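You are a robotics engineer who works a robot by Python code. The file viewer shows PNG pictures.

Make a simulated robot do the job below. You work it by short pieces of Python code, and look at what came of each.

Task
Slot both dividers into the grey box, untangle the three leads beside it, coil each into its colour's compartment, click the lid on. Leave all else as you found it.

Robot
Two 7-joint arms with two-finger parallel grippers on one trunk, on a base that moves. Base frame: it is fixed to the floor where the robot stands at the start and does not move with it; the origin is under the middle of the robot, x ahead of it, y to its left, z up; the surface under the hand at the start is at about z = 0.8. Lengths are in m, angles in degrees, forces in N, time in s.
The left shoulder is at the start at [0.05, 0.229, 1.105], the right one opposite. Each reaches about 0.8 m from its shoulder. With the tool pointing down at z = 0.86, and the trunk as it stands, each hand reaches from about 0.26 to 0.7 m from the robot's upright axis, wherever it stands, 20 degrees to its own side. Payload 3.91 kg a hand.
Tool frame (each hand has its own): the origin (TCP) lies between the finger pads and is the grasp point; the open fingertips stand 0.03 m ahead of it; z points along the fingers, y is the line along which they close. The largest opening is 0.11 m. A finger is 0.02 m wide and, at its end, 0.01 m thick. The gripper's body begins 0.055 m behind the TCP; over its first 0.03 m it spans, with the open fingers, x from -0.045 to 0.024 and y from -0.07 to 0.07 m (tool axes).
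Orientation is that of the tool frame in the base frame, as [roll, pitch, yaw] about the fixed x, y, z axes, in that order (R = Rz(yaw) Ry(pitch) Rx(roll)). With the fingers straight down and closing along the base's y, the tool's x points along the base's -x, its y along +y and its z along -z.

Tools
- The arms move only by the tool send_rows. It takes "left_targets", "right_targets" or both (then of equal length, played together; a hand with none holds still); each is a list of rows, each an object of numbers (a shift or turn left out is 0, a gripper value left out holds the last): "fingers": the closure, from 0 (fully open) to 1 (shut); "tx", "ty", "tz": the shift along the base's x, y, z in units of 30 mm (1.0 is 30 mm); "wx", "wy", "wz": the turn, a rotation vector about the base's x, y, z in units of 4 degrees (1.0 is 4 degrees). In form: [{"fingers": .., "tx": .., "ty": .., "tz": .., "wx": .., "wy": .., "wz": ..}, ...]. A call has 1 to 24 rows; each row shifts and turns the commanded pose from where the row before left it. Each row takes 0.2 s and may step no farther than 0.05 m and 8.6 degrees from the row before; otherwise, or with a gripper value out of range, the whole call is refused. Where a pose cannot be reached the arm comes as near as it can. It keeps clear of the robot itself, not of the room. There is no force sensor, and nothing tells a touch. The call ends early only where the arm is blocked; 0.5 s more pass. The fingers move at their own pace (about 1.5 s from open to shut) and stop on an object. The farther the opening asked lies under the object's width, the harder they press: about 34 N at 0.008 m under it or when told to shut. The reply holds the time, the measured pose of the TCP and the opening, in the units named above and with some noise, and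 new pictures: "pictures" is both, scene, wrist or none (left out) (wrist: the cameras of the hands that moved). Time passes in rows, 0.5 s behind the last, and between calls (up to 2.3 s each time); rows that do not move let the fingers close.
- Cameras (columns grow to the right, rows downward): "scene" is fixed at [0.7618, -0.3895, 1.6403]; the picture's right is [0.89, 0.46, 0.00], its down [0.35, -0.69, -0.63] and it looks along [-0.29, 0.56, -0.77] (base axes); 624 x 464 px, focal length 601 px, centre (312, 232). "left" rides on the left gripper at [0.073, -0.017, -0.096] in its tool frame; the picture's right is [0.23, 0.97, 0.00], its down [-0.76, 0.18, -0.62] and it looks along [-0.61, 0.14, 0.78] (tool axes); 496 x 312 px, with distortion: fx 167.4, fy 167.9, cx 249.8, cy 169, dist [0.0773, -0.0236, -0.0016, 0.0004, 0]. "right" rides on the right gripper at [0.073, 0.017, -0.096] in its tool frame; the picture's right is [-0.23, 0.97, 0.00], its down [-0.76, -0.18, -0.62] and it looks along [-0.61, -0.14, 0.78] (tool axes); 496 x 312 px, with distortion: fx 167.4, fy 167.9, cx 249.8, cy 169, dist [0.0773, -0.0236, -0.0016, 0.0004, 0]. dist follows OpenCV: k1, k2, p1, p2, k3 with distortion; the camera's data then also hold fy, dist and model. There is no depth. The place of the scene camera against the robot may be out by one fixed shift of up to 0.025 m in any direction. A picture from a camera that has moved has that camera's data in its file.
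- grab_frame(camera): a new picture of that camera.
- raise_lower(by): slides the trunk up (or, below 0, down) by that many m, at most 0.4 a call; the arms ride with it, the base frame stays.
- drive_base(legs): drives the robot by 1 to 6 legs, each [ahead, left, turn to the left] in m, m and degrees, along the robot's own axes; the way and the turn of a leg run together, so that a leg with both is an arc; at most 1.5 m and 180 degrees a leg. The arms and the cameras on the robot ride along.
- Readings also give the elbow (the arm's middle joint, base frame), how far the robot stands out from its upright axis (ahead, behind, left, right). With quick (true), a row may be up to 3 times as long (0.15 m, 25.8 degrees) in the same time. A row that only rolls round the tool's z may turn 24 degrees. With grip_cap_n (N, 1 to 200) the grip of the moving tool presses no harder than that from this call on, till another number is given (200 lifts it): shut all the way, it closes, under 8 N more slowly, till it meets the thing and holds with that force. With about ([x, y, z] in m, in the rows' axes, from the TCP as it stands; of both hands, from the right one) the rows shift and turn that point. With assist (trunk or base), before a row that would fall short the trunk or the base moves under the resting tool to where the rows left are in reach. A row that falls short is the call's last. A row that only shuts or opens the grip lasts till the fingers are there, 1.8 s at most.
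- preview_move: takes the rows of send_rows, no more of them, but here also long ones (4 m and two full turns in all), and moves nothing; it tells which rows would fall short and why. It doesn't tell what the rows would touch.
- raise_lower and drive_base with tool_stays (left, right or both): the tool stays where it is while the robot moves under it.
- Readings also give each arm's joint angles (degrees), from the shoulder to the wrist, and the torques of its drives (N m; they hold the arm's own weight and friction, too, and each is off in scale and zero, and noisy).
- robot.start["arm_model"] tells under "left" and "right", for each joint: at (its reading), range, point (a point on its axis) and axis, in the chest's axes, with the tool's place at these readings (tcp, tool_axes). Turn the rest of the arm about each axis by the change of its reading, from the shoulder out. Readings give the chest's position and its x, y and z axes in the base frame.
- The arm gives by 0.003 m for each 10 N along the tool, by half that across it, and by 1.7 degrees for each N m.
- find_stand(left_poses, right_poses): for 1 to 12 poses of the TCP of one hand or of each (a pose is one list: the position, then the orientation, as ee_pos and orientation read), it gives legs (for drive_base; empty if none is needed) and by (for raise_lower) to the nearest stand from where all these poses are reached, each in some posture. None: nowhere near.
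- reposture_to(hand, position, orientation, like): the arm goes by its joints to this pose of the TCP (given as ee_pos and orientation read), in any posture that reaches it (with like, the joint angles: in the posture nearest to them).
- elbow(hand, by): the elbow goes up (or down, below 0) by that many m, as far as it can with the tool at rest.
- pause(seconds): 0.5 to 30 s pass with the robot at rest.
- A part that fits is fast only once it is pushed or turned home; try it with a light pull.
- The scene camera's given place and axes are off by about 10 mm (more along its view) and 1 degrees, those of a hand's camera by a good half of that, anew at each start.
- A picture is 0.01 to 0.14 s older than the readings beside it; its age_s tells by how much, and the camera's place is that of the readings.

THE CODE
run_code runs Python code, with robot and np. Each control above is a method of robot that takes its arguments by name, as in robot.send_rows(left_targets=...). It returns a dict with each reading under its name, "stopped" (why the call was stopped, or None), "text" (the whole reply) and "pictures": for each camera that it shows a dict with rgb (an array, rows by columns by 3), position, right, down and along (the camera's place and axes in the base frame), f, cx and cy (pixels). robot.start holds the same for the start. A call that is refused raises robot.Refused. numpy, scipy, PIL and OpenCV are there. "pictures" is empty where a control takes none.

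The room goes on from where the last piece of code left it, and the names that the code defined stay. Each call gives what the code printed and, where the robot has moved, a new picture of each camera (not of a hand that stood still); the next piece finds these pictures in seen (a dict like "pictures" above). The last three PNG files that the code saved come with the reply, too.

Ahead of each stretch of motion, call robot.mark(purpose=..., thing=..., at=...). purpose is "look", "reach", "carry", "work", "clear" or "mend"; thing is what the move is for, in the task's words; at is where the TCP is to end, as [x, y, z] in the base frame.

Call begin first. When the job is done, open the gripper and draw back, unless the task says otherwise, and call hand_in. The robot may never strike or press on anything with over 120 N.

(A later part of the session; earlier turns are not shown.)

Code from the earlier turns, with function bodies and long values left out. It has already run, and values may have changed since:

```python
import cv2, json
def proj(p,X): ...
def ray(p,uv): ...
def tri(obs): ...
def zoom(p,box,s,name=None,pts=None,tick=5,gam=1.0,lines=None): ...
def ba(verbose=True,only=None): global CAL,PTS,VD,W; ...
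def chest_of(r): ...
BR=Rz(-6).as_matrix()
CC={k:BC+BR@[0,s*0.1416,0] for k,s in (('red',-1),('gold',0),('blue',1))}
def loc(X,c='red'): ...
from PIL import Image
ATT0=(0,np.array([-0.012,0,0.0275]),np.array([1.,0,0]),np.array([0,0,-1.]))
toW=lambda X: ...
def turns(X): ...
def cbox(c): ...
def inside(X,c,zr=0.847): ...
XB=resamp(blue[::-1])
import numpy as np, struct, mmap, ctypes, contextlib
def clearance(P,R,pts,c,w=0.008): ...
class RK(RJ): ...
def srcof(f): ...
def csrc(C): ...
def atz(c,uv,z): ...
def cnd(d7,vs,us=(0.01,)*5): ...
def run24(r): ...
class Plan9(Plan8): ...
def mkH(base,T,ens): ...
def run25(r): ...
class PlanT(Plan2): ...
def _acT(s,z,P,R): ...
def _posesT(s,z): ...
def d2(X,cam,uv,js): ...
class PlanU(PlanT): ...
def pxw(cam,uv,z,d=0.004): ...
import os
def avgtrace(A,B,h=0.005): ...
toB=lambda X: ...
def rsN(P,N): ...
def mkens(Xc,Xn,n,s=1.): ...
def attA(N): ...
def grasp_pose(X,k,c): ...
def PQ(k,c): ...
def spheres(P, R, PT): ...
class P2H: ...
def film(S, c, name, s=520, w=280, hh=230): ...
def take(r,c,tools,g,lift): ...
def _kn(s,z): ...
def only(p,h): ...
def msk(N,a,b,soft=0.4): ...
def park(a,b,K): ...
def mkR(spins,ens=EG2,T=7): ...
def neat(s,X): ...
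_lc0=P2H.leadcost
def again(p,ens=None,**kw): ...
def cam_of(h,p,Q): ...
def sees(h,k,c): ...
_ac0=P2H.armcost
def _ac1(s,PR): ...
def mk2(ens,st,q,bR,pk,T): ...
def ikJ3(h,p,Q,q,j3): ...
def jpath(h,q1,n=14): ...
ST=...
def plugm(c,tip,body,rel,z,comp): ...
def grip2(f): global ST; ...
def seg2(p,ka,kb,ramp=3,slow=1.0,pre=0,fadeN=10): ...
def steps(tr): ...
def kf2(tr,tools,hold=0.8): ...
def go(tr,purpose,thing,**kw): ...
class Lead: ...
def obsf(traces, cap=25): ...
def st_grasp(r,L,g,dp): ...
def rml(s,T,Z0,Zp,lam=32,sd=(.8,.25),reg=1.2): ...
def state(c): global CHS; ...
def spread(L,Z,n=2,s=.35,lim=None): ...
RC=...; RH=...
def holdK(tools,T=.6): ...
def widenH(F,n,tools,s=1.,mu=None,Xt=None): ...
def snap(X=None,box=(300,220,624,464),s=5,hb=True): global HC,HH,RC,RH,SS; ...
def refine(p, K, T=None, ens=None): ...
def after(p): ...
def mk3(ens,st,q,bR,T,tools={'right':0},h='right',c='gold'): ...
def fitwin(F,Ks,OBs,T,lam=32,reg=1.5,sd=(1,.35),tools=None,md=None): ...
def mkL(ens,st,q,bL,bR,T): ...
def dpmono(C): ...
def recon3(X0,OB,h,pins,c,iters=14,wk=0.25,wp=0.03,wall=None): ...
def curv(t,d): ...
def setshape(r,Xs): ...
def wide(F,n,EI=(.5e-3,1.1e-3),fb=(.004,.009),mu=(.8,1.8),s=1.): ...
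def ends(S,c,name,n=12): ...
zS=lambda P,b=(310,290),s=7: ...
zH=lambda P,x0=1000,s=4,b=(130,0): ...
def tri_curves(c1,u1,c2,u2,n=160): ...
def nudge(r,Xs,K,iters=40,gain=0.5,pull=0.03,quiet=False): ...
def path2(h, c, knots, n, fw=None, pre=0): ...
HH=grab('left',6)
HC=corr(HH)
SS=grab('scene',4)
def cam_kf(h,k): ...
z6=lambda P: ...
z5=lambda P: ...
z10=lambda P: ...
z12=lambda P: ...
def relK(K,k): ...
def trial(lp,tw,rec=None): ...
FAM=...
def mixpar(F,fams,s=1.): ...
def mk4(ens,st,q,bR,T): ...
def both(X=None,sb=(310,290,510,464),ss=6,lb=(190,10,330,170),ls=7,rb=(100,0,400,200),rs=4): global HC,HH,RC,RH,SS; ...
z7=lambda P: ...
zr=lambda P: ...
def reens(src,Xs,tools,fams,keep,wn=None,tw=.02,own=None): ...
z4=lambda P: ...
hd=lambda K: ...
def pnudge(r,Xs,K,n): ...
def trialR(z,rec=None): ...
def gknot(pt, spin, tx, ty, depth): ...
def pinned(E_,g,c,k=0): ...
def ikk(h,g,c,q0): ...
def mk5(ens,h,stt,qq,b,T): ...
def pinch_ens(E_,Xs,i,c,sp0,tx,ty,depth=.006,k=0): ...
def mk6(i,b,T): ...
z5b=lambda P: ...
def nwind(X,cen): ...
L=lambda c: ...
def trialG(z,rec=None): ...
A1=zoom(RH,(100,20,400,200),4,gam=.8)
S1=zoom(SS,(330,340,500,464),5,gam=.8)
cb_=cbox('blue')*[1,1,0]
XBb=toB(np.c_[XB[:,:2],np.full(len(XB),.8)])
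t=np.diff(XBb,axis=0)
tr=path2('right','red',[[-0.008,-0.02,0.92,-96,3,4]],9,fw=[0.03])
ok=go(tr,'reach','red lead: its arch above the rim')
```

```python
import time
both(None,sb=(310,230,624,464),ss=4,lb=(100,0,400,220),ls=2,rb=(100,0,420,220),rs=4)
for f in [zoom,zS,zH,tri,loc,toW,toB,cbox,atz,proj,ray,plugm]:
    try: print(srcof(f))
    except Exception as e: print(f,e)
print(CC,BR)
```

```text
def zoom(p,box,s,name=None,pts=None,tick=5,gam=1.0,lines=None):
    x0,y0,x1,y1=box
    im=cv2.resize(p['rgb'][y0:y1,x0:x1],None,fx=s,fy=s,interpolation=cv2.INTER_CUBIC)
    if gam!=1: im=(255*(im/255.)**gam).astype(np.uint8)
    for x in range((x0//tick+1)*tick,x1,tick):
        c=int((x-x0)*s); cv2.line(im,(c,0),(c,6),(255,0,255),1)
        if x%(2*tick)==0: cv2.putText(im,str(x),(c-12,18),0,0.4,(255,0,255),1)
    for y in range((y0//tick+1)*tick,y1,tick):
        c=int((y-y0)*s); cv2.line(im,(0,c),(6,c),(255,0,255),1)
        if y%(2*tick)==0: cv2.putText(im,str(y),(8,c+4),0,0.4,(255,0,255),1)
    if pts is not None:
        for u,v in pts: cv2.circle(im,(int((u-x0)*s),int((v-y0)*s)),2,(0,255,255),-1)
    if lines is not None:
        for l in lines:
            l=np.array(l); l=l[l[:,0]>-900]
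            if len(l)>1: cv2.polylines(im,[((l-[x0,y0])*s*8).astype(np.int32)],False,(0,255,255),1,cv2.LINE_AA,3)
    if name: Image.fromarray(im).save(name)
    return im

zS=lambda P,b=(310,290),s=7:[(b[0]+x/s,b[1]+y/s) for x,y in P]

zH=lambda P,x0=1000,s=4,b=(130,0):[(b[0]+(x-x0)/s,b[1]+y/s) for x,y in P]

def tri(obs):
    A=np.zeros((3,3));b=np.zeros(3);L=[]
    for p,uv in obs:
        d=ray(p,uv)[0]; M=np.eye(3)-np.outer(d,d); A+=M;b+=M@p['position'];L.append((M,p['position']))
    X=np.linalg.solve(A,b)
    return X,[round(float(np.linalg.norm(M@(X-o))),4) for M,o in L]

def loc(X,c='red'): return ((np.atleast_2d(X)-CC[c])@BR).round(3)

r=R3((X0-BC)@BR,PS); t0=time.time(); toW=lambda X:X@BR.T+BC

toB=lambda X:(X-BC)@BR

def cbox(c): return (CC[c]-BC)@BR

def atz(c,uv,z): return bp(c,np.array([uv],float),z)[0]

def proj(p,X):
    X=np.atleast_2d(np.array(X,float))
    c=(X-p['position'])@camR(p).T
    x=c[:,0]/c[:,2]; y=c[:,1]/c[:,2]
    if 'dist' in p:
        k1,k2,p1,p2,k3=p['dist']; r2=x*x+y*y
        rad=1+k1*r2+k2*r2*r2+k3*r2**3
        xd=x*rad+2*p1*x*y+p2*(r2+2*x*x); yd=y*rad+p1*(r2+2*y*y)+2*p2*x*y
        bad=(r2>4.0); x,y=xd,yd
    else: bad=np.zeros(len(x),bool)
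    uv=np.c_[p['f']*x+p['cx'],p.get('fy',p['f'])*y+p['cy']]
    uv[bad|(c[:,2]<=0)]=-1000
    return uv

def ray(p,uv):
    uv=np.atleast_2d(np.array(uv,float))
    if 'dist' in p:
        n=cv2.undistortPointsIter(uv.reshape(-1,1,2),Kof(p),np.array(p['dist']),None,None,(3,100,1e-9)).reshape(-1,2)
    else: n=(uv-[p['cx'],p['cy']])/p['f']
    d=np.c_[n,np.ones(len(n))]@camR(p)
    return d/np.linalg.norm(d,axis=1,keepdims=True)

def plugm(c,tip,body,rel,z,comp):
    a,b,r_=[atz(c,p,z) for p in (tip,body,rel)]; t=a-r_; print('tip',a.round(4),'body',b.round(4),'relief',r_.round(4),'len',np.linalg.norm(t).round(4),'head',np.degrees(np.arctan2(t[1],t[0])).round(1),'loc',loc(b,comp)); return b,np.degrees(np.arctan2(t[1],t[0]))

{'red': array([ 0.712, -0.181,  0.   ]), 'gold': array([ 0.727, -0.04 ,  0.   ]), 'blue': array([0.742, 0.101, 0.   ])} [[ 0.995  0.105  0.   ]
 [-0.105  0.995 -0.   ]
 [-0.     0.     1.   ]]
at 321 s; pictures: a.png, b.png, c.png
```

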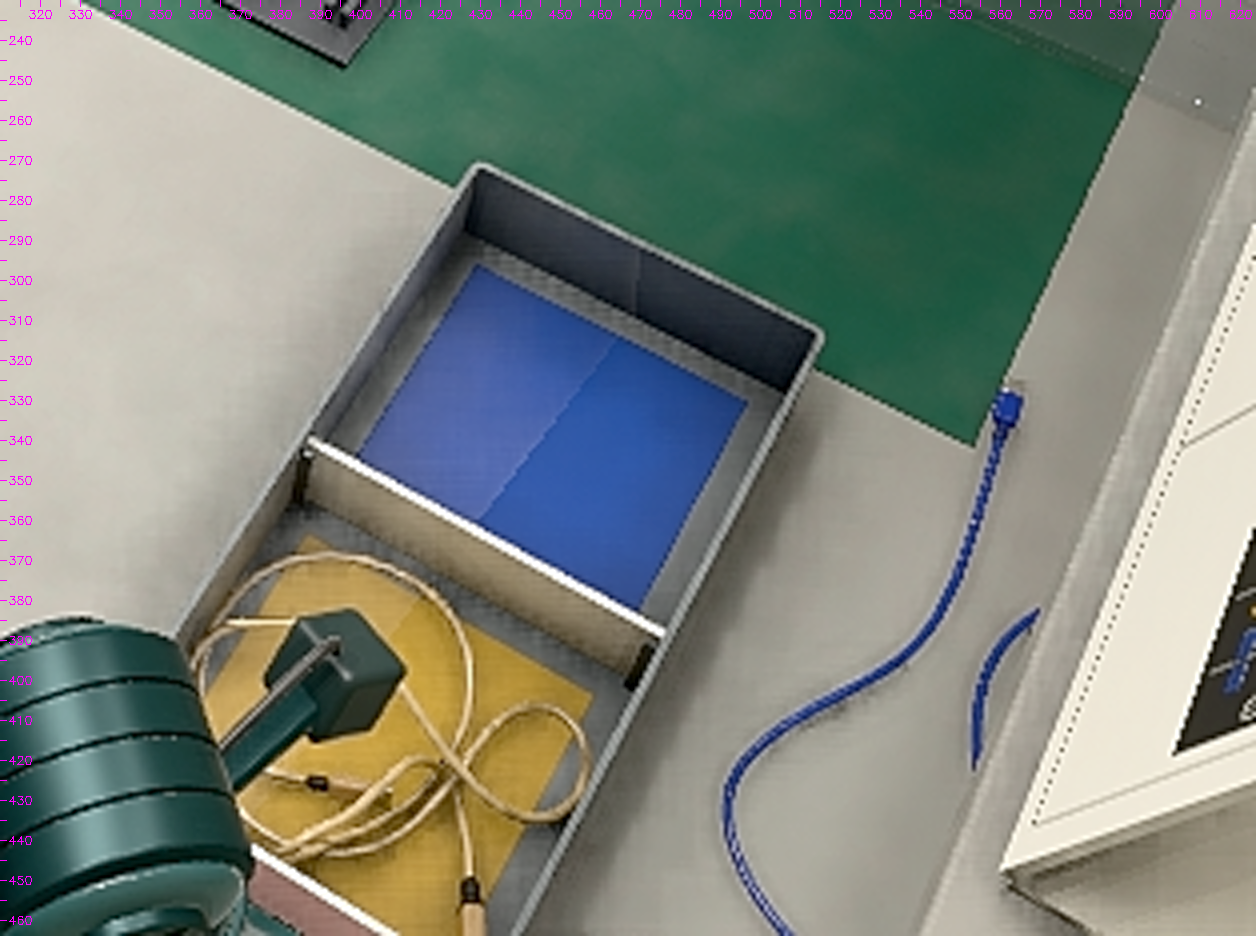

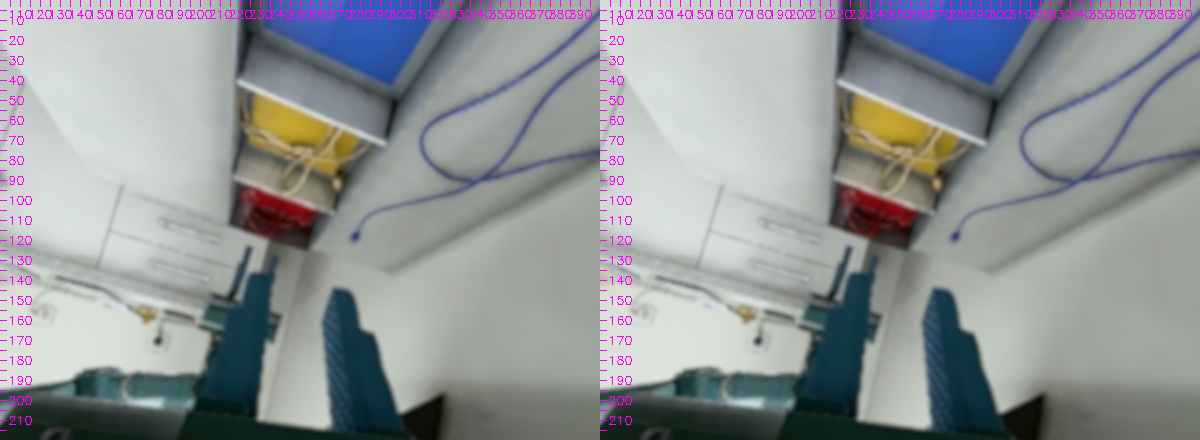

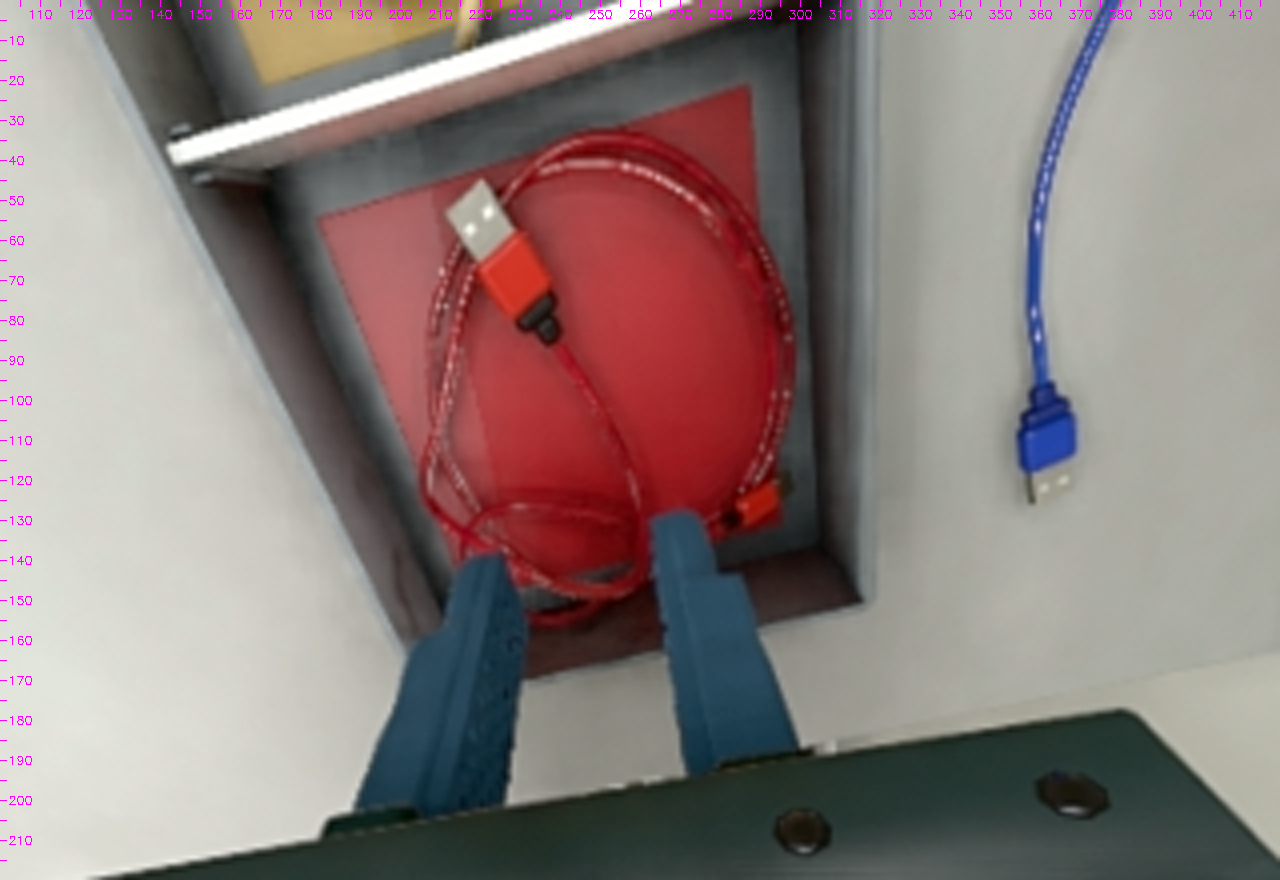

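```python
top=np.array([-0.008,-0.038,0.855]); Pw=lambda p,c='red':CC[c]*[1,1,0]+np.array(p)@BR.T
print(proj(HC,Pw(top)),proj(RC,Pw(top)),proj(W['S'],Pw(top)))
Image.fromarray(zoom(HH,(205,80,275,135),16,gam=.6,pts=proj(HC,Pw(top)))).save('a.png')
Image.fromarray(zoom(RH,(195,100,305,170),10,gam=.6,pts=proj(RC,Pw(top)))).save('b.png')
st,q=state('red'); print(st,q,ST['right_opening'])
```

```text
[[233.254 117.554]] [[248.615 143.65 ]] [[331.708 518.252]]
{'left': array([  0.   ,   0.362,   1.06 , -90.   ,   0.   , -45.   ]), 'right': array([ -0.008,  -0.02 ,   0.92 , -96.   ,   3.   ,   4.   ])} {'left': array([ 73.8,  52.3, -80. ,  72.3, 126. , -72.3, -74. ]), 'right': array([ 66.9,  28.4, -84.8,  76.4,  71.9, -74.6, 139.1])} 0.0304
at 321 s; pictures: a.png, b.png
```

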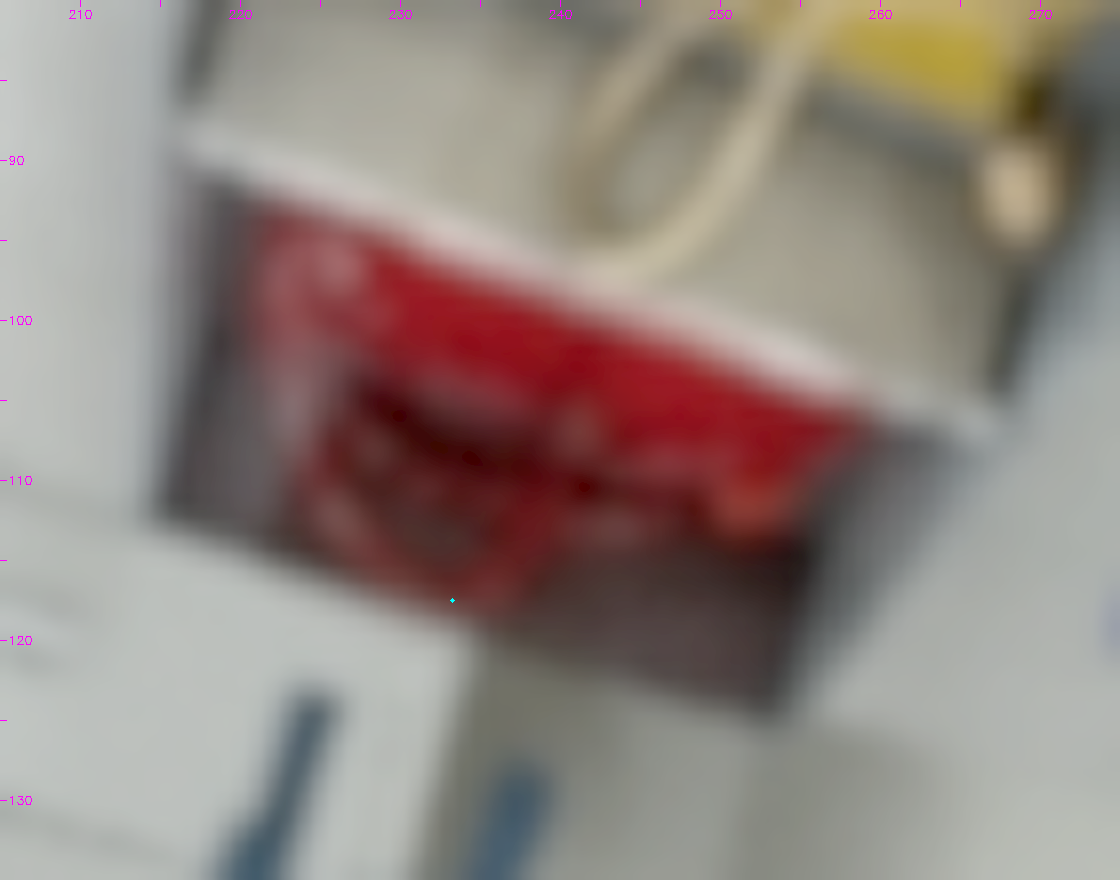

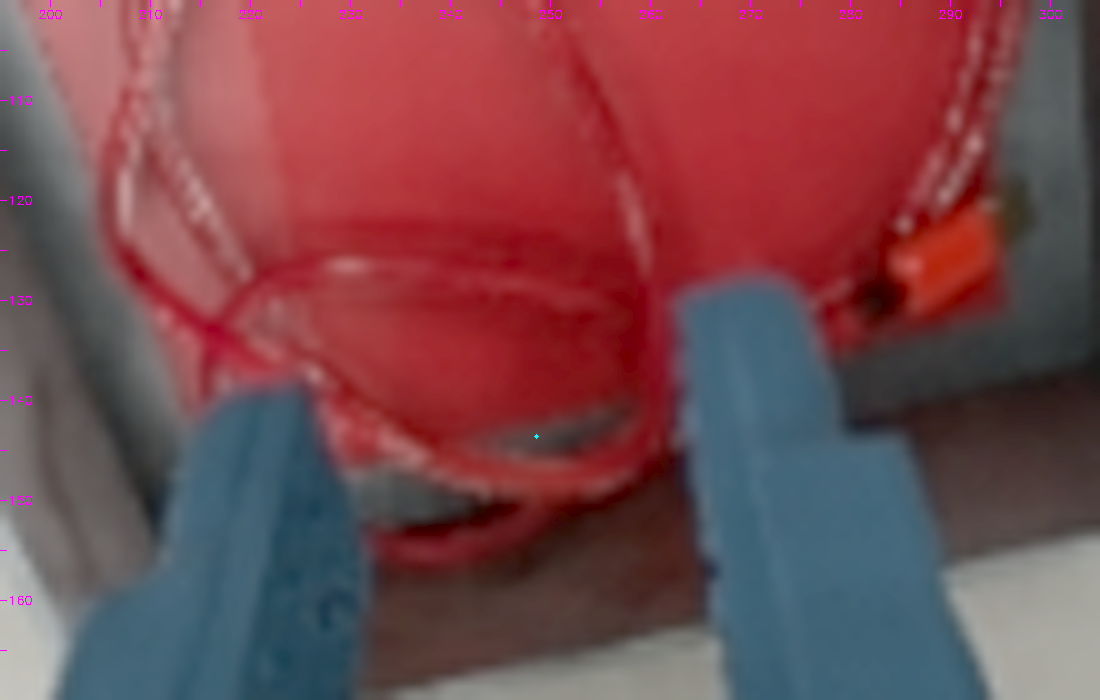

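```python
X_,res=tri([(HC,(233.3,117.2)),(RC,(248.6,147.5))]); print(loc(X_,'red'),res)
tr=path2('right','red',[[-0.008,-0.034,0.912,-96,2,2],[-0.008,-0.040,0.900,-96,0,0]],6,fw=[0.008,0.0])
print(steps(tr)); 
if go(tr,'reach','red lead'):
    print(ST['right_opening'])
    tr=path2('right','red',[[-0.008,-0.042,0.878,-96,0,0],[-0.008,-0.049,0.851,-96,0,0]],7)
    go(tr,'work','red lead')
both(None,sb=(310,230,624,464),ss=3,lb=(205,80,275,135),ls=9,rb=(160,40,340,200),rs=6)
```

```text
[[-0.009 -0.044  0.851]] [0.0008, 0.0008]
{'right': (np.float64(0.007), np.float64(1.3), 6)}
6 rows: every row is in reach
{'right': (np.float64(0.007), np.float64(1.3), 6)}
t 322.8 stopped None
right [0.7, -0.2207, 0.9015] [180.0, 0.1, 83.6] open 0.0002 err mm [ 0.2 -0.9  1.5] deg [-0.1  0.  -0.4]
   J [66.1, 26.7, -86.0, 71.0, 71.9, -76.8, 136.0] T [12.91, 0.36, 7.45, 0.5, -0.07, 0.16, 0.04] elb [0.4658, -0.3905, 1.1678]
0.0002
7 rows: every row is in reach
{'right': (np.float64(0.011), np.float64(0.0), 7)}
t 324.7 stopped None
right [0.6998, -0.2292, 0.8518] [-179.9, 0.1, 83.6] open 0.0002 err mm [ 1.  -0.5  0.8] deg [-0.1  0.1 -0.4]
   J [62.3, 24.5, -87.8, 63.7, 71.0, -70.8, 132.3] T [13.12, -0.1, 6.82, 2.07, -0.28, 0.31, 0.02] elb [0.4609, -0.3804, 1.1442]
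at 325 s; pictures: scene, right, a.png, b.png, c.png
```

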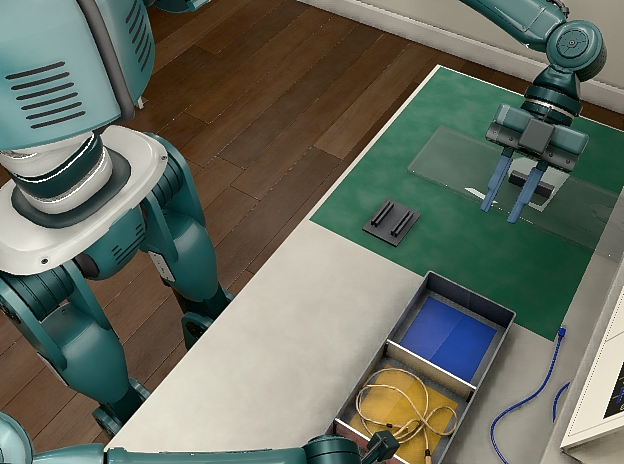

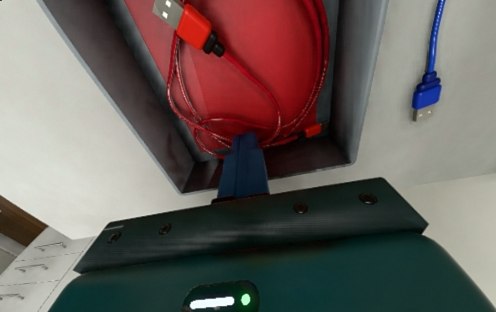

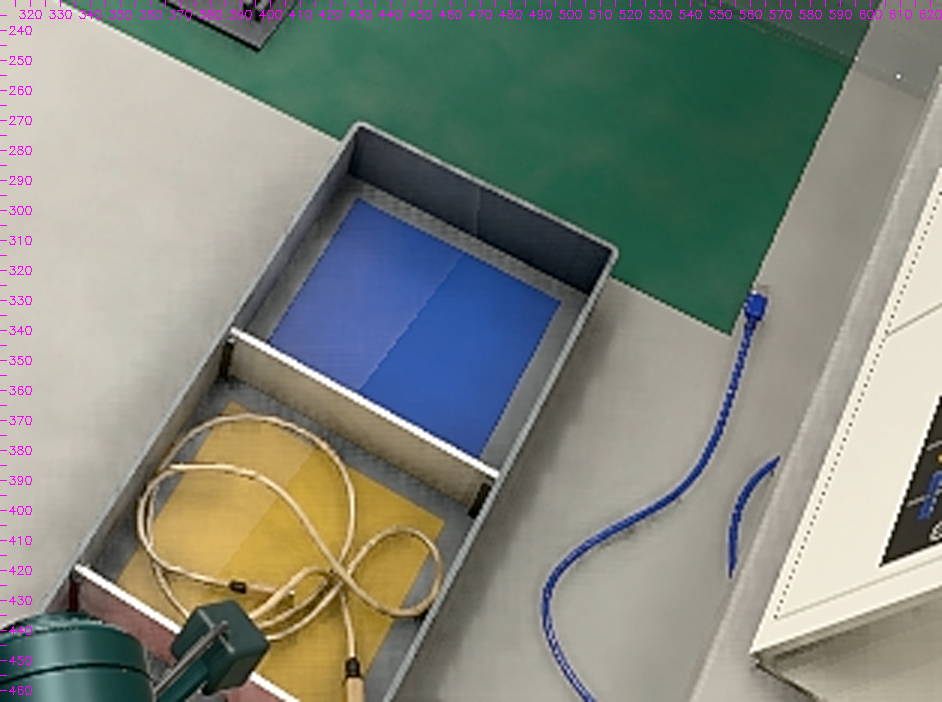

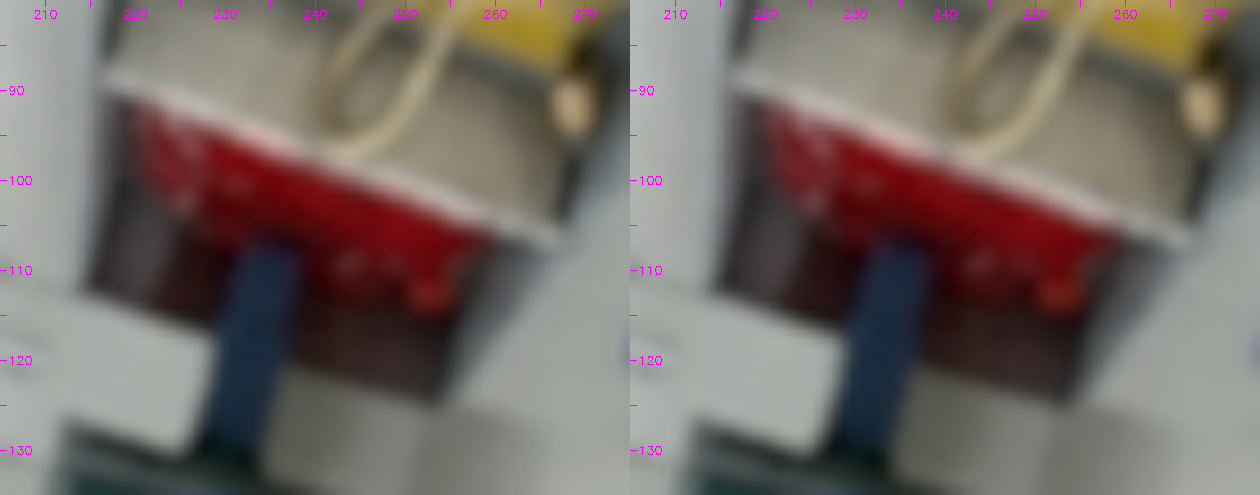

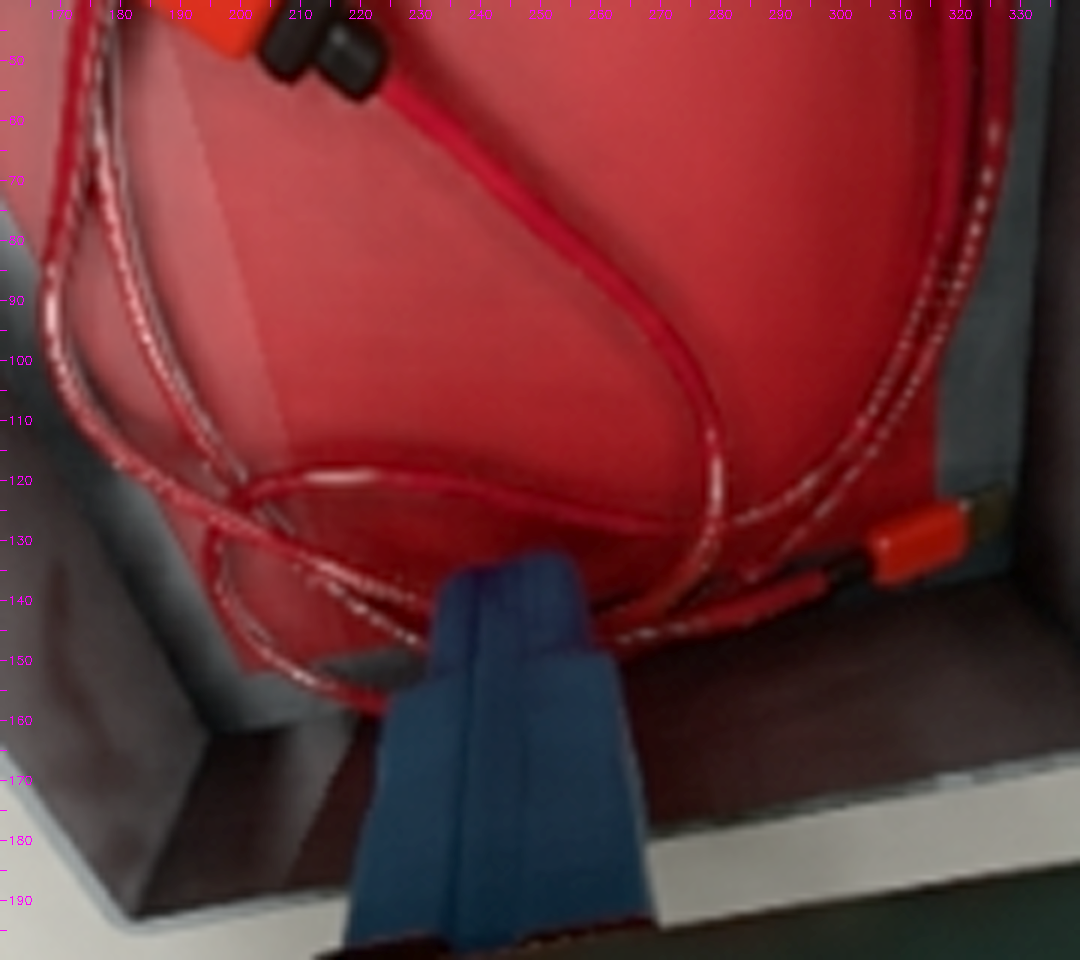

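```python
Image.fromarray(zoom(RH,(395,40,475,135),10,gam=.8)).save('a.png')
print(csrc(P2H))
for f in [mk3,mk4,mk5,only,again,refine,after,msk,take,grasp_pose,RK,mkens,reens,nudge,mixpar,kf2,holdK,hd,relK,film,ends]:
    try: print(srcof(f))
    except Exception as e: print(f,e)
print(FAM)
```

```text
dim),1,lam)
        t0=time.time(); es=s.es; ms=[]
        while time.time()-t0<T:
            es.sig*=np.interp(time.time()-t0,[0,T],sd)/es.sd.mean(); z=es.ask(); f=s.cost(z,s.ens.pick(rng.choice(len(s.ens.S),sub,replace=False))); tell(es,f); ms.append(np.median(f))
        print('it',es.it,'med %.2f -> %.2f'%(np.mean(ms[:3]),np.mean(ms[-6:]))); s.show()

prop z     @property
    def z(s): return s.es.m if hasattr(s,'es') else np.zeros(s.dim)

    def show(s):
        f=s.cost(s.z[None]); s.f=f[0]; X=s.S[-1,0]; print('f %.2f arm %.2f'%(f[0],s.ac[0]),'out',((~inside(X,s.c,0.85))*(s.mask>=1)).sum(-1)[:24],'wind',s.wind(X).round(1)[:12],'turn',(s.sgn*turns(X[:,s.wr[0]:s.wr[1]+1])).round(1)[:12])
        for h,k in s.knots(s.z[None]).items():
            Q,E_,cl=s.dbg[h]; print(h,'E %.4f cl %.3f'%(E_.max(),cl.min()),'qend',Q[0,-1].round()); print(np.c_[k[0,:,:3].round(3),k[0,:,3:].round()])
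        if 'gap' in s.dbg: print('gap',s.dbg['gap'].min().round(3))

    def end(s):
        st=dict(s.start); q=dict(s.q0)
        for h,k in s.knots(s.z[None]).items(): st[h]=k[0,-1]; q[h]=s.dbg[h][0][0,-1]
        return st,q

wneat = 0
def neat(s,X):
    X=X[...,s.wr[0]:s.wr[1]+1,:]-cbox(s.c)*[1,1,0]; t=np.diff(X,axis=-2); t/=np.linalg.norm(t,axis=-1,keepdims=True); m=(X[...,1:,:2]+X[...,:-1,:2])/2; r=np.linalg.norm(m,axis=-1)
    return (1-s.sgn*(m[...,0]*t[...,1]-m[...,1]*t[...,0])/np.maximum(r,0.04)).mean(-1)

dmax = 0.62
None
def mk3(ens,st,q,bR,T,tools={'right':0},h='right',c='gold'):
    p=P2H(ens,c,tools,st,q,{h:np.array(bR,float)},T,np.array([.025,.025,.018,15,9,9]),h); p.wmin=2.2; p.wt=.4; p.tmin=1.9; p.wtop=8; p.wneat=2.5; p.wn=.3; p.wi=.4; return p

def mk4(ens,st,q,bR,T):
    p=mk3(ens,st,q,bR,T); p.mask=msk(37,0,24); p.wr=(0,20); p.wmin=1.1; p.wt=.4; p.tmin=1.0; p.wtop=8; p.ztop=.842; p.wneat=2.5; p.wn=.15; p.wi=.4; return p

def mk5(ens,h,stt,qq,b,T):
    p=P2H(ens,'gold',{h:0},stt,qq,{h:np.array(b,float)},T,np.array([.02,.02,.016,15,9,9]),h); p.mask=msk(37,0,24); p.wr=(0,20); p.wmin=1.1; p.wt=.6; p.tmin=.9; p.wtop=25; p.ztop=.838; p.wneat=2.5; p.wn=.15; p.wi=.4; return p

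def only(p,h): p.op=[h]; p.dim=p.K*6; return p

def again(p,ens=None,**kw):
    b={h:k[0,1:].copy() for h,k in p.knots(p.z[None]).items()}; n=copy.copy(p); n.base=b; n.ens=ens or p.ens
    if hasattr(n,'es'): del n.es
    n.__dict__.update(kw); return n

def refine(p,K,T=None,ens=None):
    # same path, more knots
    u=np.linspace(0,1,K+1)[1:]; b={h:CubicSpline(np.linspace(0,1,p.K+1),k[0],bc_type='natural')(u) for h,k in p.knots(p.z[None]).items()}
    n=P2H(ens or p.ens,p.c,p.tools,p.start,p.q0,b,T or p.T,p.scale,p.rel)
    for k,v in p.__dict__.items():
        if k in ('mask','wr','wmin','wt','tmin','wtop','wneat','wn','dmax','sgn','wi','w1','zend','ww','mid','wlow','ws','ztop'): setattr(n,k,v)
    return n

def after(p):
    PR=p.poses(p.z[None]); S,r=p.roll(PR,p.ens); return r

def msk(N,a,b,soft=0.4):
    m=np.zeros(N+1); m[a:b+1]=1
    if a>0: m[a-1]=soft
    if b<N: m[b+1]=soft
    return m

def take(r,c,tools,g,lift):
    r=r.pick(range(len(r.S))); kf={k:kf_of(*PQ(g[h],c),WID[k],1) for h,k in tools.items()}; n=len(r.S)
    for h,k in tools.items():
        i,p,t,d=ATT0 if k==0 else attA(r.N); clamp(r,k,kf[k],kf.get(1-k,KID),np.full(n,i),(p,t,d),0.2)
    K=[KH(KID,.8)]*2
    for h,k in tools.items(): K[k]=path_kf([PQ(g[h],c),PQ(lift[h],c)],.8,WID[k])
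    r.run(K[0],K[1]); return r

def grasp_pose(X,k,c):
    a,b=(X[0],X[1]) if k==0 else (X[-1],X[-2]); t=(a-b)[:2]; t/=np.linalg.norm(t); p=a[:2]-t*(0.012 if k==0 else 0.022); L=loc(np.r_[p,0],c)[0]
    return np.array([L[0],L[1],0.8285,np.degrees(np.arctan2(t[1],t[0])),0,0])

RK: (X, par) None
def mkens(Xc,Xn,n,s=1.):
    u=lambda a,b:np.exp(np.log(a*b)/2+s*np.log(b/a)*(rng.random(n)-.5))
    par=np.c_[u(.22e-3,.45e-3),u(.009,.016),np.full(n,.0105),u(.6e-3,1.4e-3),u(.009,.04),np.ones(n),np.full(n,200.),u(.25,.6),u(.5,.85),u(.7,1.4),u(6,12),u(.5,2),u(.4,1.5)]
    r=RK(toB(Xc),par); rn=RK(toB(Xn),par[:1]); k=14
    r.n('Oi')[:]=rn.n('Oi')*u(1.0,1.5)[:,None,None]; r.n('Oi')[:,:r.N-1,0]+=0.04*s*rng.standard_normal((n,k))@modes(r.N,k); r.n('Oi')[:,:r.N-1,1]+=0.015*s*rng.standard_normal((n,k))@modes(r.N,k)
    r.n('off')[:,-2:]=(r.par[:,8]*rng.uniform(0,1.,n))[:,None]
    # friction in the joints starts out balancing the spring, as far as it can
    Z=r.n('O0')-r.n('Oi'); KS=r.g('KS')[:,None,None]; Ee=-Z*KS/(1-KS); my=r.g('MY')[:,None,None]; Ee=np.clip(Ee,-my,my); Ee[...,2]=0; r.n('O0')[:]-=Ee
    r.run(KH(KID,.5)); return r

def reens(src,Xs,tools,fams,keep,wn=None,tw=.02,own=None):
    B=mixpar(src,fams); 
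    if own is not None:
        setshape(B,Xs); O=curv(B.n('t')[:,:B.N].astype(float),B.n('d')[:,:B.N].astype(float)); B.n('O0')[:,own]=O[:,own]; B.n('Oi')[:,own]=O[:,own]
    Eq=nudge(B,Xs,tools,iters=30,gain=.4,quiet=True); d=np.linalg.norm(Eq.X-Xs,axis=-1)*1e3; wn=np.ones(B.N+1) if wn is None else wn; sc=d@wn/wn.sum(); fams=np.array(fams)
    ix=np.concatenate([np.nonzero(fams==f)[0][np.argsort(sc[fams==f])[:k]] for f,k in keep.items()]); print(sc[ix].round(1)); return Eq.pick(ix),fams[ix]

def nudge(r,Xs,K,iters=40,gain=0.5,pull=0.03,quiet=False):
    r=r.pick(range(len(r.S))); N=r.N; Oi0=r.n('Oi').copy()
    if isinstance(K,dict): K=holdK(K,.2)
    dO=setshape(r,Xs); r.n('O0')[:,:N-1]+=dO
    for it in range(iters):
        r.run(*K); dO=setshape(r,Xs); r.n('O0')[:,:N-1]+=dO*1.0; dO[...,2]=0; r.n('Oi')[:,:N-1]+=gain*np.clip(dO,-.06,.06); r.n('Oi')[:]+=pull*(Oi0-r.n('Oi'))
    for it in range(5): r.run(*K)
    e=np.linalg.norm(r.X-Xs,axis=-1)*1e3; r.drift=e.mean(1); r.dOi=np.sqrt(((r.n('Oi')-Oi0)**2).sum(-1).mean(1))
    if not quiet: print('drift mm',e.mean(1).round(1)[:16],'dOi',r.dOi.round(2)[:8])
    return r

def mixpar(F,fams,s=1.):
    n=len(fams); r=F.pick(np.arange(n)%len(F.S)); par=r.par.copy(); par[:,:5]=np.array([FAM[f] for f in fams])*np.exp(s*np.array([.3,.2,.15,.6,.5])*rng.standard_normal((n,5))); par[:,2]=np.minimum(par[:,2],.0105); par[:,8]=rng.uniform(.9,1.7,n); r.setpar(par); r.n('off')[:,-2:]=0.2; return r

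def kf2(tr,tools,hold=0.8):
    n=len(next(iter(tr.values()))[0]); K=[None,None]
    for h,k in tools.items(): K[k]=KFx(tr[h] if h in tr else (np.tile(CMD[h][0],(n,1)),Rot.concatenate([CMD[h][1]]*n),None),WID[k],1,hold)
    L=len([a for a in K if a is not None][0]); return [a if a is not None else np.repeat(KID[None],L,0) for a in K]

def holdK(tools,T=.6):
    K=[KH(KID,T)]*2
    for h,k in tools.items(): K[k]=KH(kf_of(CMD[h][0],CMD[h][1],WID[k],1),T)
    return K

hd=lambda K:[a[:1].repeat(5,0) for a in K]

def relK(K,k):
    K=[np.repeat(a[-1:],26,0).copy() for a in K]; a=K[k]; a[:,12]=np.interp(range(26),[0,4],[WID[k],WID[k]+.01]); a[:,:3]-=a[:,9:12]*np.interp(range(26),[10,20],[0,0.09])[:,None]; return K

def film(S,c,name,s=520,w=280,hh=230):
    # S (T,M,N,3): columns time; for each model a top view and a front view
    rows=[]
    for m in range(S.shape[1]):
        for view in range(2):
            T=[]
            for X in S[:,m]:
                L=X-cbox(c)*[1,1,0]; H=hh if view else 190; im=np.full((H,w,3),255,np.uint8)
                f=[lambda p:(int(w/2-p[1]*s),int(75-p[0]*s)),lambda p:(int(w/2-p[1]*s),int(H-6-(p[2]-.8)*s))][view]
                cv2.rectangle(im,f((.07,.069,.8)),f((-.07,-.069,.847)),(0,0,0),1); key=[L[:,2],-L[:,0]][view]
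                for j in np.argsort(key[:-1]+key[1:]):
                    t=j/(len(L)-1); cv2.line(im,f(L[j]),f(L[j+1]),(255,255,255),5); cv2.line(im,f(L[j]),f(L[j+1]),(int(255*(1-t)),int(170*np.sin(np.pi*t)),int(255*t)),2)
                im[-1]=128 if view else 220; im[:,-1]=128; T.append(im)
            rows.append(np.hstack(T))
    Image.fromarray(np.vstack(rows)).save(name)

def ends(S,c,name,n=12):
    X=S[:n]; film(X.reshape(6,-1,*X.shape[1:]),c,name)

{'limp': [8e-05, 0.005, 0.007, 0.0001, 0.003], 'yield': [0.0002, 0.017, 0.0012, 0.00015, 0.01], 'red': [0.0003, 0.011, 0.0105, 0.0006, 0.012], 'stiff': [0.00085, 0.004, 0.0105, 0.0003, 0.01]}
at 325 s; pictures: a.png
```

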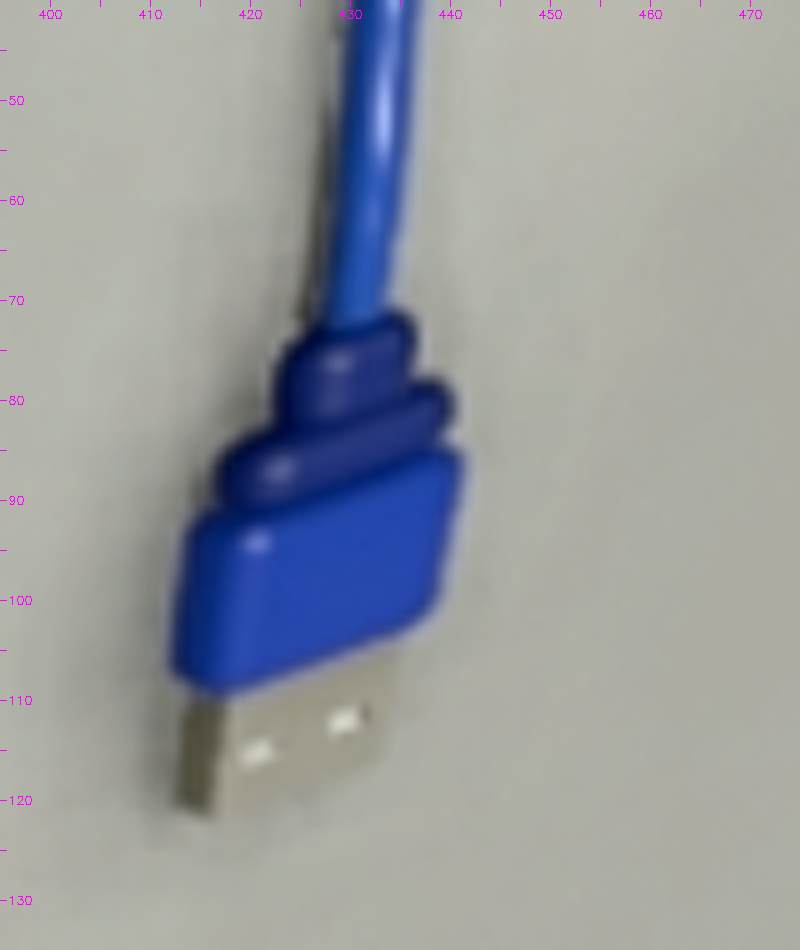

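```python
s_=csrc(P2H)
print(s_ if s_ else '')
RHu=RH; RCu=RC
bU,hU=plugm(RC,(424.5,118),(427,96),(430,74),0.803,'blue')
```

```text
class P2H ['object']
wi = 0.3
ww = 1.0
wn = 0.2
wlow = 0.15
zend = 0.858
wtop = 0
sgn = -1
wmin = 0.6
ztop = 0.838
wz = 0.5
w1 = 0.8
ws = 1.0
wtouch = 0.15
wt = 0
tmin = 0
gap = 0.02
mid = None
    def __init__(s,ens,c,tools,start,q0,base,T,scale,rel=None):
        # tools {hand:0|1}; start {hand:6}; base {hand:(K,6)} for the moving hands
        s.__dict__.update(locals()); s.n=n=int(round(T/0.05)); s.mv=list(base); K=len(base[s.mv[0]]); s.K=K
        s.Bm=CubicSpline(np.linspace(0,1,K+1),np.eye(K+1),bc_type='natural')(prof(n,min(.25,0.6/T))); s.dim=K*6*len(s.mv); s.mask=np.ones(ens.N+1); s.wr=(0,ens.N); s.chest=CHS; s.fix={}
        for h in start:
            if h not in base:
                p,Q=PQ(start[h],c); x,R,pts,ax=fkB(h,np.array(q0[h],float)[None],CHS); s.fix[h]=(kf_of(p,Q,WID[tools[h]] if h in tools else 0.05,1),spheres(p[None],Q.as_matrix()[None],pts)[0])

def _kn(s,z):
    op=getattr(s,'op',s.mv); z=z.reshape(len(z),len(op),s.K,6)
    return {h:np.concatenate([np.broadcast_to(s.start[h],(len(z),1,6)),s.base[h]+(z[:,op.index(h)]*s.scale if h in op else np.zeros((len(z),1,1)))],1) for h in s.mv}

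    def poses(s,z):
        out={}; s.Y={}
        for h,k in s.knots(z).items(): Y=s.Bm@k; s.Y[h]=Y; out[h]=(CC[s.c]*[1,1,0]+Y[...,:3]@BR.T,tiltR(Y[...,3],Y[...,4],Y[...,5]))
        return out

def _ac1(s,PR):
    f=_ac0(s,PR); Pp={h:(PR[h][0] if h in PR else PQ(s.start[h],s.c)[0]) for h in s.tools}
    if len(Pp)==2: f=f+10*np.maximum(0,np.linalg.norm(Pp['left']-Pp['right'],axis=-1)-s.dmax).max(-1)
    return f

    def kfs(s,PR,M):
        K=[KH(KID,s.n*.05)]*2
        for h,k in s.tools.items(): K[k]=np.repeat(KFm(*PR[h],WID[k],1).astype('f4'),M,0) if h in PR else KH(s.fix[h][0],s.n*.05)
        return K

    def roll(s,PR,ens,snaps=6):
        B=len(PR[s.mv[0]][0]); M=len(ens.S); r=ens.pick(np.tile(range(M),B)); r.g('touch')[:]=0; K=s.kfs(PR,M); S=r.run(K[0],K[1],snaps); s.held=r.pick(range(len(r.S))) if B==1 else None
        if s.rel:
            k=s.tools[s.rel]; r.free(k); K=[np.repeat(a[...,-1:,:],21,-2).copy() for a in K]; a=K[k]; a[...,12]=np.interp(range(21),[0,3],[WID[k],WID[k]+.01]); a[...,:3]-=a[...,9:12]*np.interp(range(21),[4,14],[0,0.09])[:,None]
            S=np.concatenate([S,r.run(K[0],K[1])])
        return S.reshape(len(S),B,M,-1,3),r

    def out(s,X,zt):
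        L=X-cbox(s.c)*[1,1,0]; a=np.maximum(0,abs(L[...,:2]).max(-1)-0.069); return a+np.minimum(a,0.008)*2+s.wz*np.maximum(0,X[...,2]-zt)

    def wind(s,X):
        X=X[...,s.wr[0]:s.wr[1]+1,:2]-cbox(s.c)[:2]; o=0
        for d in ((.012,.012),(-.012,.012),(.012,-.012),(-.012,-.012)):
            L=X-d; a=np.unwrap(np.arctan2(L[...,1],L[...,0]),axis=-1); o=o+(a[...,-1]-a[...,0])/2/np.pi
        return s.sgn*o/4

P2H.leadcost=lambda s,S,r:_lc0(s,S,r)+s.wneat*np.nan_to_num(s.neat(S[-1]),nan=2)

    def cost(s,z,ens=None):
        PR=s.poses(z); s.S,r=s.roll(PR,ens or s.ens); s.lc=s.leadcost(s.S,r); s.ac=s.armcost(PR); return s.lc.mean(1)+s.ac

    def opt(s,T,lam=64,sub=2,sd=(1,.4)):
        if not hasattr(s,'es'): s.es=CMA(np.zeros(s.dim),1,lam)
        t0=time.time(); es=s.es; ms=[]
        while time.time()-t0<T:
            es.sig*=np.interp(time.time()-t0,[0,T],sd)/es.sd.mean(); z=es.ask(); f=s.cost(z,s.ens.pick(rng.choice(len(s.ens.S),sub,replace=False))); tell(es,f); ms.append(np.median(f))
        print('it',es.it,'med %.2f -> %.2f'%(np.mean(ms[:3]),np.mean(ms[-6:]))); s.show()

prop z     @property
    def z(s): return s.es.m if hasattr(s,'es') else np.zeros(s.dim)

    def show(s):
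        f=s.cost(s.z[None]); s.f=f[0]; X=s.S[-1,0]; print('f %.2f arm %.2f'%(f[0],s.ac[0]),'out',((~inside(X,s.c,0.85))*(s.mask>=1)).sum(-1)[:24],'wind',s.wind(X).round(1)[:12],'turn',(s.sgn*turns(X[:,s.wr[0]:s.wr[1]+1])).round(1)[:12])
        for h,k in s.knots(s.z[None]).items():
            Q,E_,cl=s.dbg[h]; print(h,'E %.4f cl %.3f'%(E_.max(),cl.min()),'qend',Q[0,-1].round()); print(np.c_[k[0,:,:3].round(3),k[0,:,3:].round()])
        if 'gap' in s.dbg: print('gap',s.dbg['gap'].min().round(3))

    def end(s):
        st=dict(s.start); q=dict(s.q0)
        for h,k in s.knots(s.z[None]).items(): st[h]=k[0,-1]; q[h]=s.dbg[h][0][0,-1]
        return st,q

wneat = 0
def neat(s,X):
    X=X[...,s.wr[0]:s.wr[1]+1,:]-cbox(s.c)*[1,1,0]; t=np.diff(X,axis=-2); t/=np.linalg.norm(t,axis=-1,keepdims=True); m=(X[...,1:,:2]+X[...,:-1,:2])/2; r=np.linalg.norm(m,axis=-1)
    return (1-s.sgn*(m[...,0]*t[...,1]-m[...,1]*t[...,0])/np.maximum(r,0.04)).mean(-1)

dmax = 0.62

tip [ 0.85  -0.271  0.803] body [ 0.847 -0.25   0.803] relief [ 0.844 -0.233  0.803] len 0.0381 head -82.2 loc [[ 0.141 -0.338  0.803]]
at 325 s; pictures: none, as the robot has not moved
```

```python
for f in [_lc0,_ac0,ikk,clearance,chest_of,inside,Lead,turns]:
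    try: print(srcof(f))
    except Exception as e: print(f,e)
print(np.c_[np.arange(len(XB)),loc(XB,'blue')])
print(np.linalg.norm(np.diff(XB,axis=0),axis=1).round(3), ATT0, attA(41), os.cpu_count())
im=np.full((700,700,3),255,np.uint8); f=lambda p:(int(250-p[1]*1000),int(450-p[0]*1000))
L=loc(XB,'blue')
cv2.rectangle(im,f((.07,.069)),f((-.07,-.069)),(0,0,0),1); cv2.rectangle(im,f((.07,-.069)),f((-.07,-.352)),(0,0,0),1)
for j in range(len(L)-1):
    cv2.line(im,f(L[j]),f(L[j+1]),(0,0,255),2); cv2.putText(im,str(j),f(L[j]),0,.35,(255,0,0),1)
Image.fromarray(im).save('a.png')
```

```text
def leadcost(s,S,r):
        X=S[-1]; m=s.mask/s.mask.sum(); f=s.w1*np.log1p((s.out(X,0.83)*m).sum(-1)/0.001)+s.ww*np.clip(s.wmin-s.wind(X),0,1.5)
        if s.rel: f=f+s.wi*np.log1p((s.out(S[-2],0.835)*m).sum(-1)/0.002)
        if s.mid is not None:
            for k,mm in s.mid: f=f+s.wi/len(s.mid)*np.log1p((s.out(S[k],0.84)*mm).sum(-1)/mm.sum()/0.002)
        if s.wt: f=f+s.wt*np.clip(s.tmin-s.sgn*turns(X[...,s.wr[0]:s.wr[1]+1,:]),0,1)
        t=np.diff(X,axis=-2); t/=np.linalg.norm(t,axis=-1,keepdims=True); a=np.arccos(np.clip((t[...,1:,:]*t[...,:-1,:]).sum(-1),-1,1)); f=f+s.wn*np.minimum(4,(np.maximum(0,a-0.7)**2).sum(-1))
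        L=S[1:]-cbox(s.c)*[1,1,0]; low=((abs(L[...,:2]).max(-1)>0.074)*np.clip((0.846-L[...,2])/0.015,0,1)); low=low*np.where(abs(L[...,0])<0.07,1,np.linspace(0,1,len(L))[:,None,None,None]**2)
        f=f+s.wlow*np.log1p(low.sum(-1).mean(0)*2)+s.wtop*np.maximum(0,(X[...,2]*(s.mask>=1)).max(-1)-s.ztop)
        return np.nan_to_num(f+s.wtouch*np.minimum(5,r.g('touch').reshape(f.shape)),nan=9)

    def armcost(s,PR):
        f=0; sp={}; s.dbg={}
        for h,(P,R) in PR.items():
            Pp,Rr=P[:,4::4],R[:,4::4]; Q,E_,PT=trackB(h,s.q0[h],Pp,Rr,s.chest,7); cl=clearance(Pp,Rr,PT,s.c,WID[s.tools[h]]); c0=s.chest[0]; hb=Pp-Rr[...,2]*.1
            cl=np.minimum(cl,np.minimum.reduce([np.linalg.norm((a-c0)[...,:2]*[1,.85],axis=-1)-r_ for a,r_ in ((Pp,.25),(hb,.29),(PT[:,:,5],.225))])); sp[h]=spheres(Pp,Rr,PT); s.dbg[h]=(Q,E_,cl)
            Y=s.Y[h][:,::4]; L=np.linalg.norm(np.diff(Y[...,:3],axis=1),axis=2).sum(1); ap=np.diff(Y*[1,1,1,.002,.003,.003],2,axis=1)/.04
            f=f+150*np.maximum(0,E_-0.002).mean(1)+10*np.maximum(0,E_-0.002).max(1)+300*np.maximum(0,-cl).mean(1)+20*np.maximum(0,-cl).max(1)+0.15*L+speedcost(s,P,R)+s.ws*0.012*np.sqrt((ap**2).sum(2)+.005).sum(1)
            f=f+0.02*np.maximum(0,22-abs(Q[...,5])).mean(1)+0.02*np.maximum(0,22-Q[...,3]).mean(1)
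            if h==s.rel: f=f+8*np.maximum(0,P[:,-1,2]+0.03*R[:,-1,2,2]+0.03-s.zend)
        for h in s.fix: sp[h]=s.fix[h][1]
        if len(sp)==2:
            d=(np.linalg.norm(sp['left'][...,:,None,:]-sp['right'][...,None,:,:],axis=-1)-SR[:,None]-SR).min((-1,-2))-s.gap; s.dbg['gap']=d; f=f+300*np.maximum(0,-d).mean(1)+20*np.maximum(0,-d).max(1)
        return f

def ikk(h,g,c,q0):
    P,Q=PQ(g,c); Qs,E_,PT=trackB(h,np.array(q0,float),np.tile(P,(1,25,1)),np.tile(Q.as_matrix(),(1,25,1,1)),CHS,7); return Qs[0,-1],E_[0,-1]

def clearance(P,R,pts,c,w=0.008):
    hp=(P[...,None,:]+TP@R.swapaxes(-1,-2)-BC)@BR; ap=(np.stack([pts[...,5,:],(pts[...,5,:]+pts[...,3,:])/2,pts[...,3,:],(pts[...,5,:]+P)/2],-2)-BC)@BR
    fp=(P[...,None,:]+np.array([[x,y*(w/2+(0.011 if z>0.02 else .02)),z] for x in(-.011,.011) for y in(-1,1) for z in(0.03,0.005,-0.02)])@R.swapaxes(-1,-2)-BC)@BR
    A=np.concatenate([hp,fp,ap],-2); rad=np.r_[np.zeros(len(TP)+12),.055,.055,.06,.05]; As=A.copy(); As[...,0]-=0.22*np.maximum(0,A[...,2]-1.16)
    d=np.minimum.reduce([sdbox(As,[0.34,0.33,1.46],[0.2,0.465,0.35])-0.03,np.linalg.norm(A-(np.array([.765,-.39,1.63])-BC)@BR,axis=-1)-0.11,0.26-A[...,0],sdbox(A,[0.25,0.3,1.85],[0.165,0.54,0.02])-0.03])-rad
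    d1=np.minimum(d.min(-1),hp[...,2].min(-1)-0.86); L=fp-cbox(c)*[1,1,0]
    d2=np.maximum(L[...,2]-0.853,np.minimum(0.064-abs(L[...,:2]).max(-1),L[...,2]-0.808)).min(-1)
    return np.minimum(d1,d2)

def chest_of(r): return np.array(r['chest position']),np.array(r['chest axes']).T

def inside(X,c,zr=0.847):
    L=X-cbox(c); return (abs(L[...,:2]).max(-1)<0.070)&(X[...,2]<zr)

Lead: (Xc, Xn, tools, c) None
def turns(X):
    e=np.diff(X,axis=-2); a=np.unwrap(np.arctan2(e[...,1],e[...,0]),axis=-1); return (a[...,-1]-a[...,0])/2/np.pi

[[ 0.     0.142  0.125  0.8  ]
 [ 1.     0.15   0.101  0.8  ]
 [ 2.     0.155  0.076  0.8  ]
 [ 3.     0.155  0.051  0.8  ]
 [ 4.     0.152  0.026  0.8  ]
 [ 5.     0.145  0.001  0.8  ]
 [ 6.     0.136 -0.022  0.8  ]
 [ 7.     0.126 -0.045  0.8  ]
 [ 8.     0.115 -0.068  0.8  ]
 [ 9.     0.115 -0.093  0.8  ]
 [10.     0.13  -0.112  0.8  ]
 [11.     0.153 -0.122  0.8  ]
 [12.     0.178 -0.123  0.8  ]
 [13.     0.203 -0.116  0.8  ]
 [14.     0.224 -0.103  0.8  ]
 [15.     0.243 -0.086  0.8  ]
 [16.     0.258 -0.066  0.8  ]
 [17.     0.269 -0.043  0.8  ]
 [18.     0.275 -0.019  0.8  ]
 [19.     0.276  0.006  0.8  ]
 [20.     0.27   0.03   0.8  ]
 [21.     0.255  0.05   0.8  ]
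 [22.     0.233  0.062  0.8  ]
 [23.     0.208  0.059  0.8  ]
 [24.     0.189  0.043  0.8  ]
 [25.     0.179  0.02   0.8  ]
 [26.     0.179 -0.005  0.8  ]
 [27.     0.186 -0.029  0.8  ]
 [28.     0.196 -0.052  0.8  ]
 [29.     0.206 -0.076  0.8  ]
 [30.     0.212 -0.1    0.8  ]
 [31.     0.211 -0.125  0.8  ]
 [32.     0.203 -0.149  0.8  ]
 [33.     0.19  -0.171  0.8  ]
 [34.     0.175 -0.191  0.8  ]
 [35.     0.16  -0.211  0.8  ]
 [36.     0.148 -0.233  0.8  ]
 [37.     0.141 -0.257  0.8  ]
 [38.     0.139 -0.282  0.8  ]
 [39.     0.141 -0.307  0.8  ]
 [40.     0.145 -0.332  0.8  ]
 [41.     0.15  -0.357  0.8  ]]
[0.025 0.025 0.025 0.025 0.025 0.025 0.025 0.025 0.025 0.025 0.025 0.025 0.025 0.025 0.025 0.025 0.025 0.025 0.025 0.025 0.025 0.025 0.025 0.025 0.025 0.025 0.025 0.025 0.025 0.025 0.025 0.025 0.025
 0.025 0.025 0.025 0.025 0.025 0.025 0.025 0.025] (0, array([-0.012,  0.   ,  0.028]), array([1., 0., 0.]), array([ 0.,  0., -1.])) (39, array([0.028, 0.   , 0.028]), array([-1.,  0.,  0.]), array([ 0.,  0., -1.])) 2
at 325 s; pictures: a.png
```

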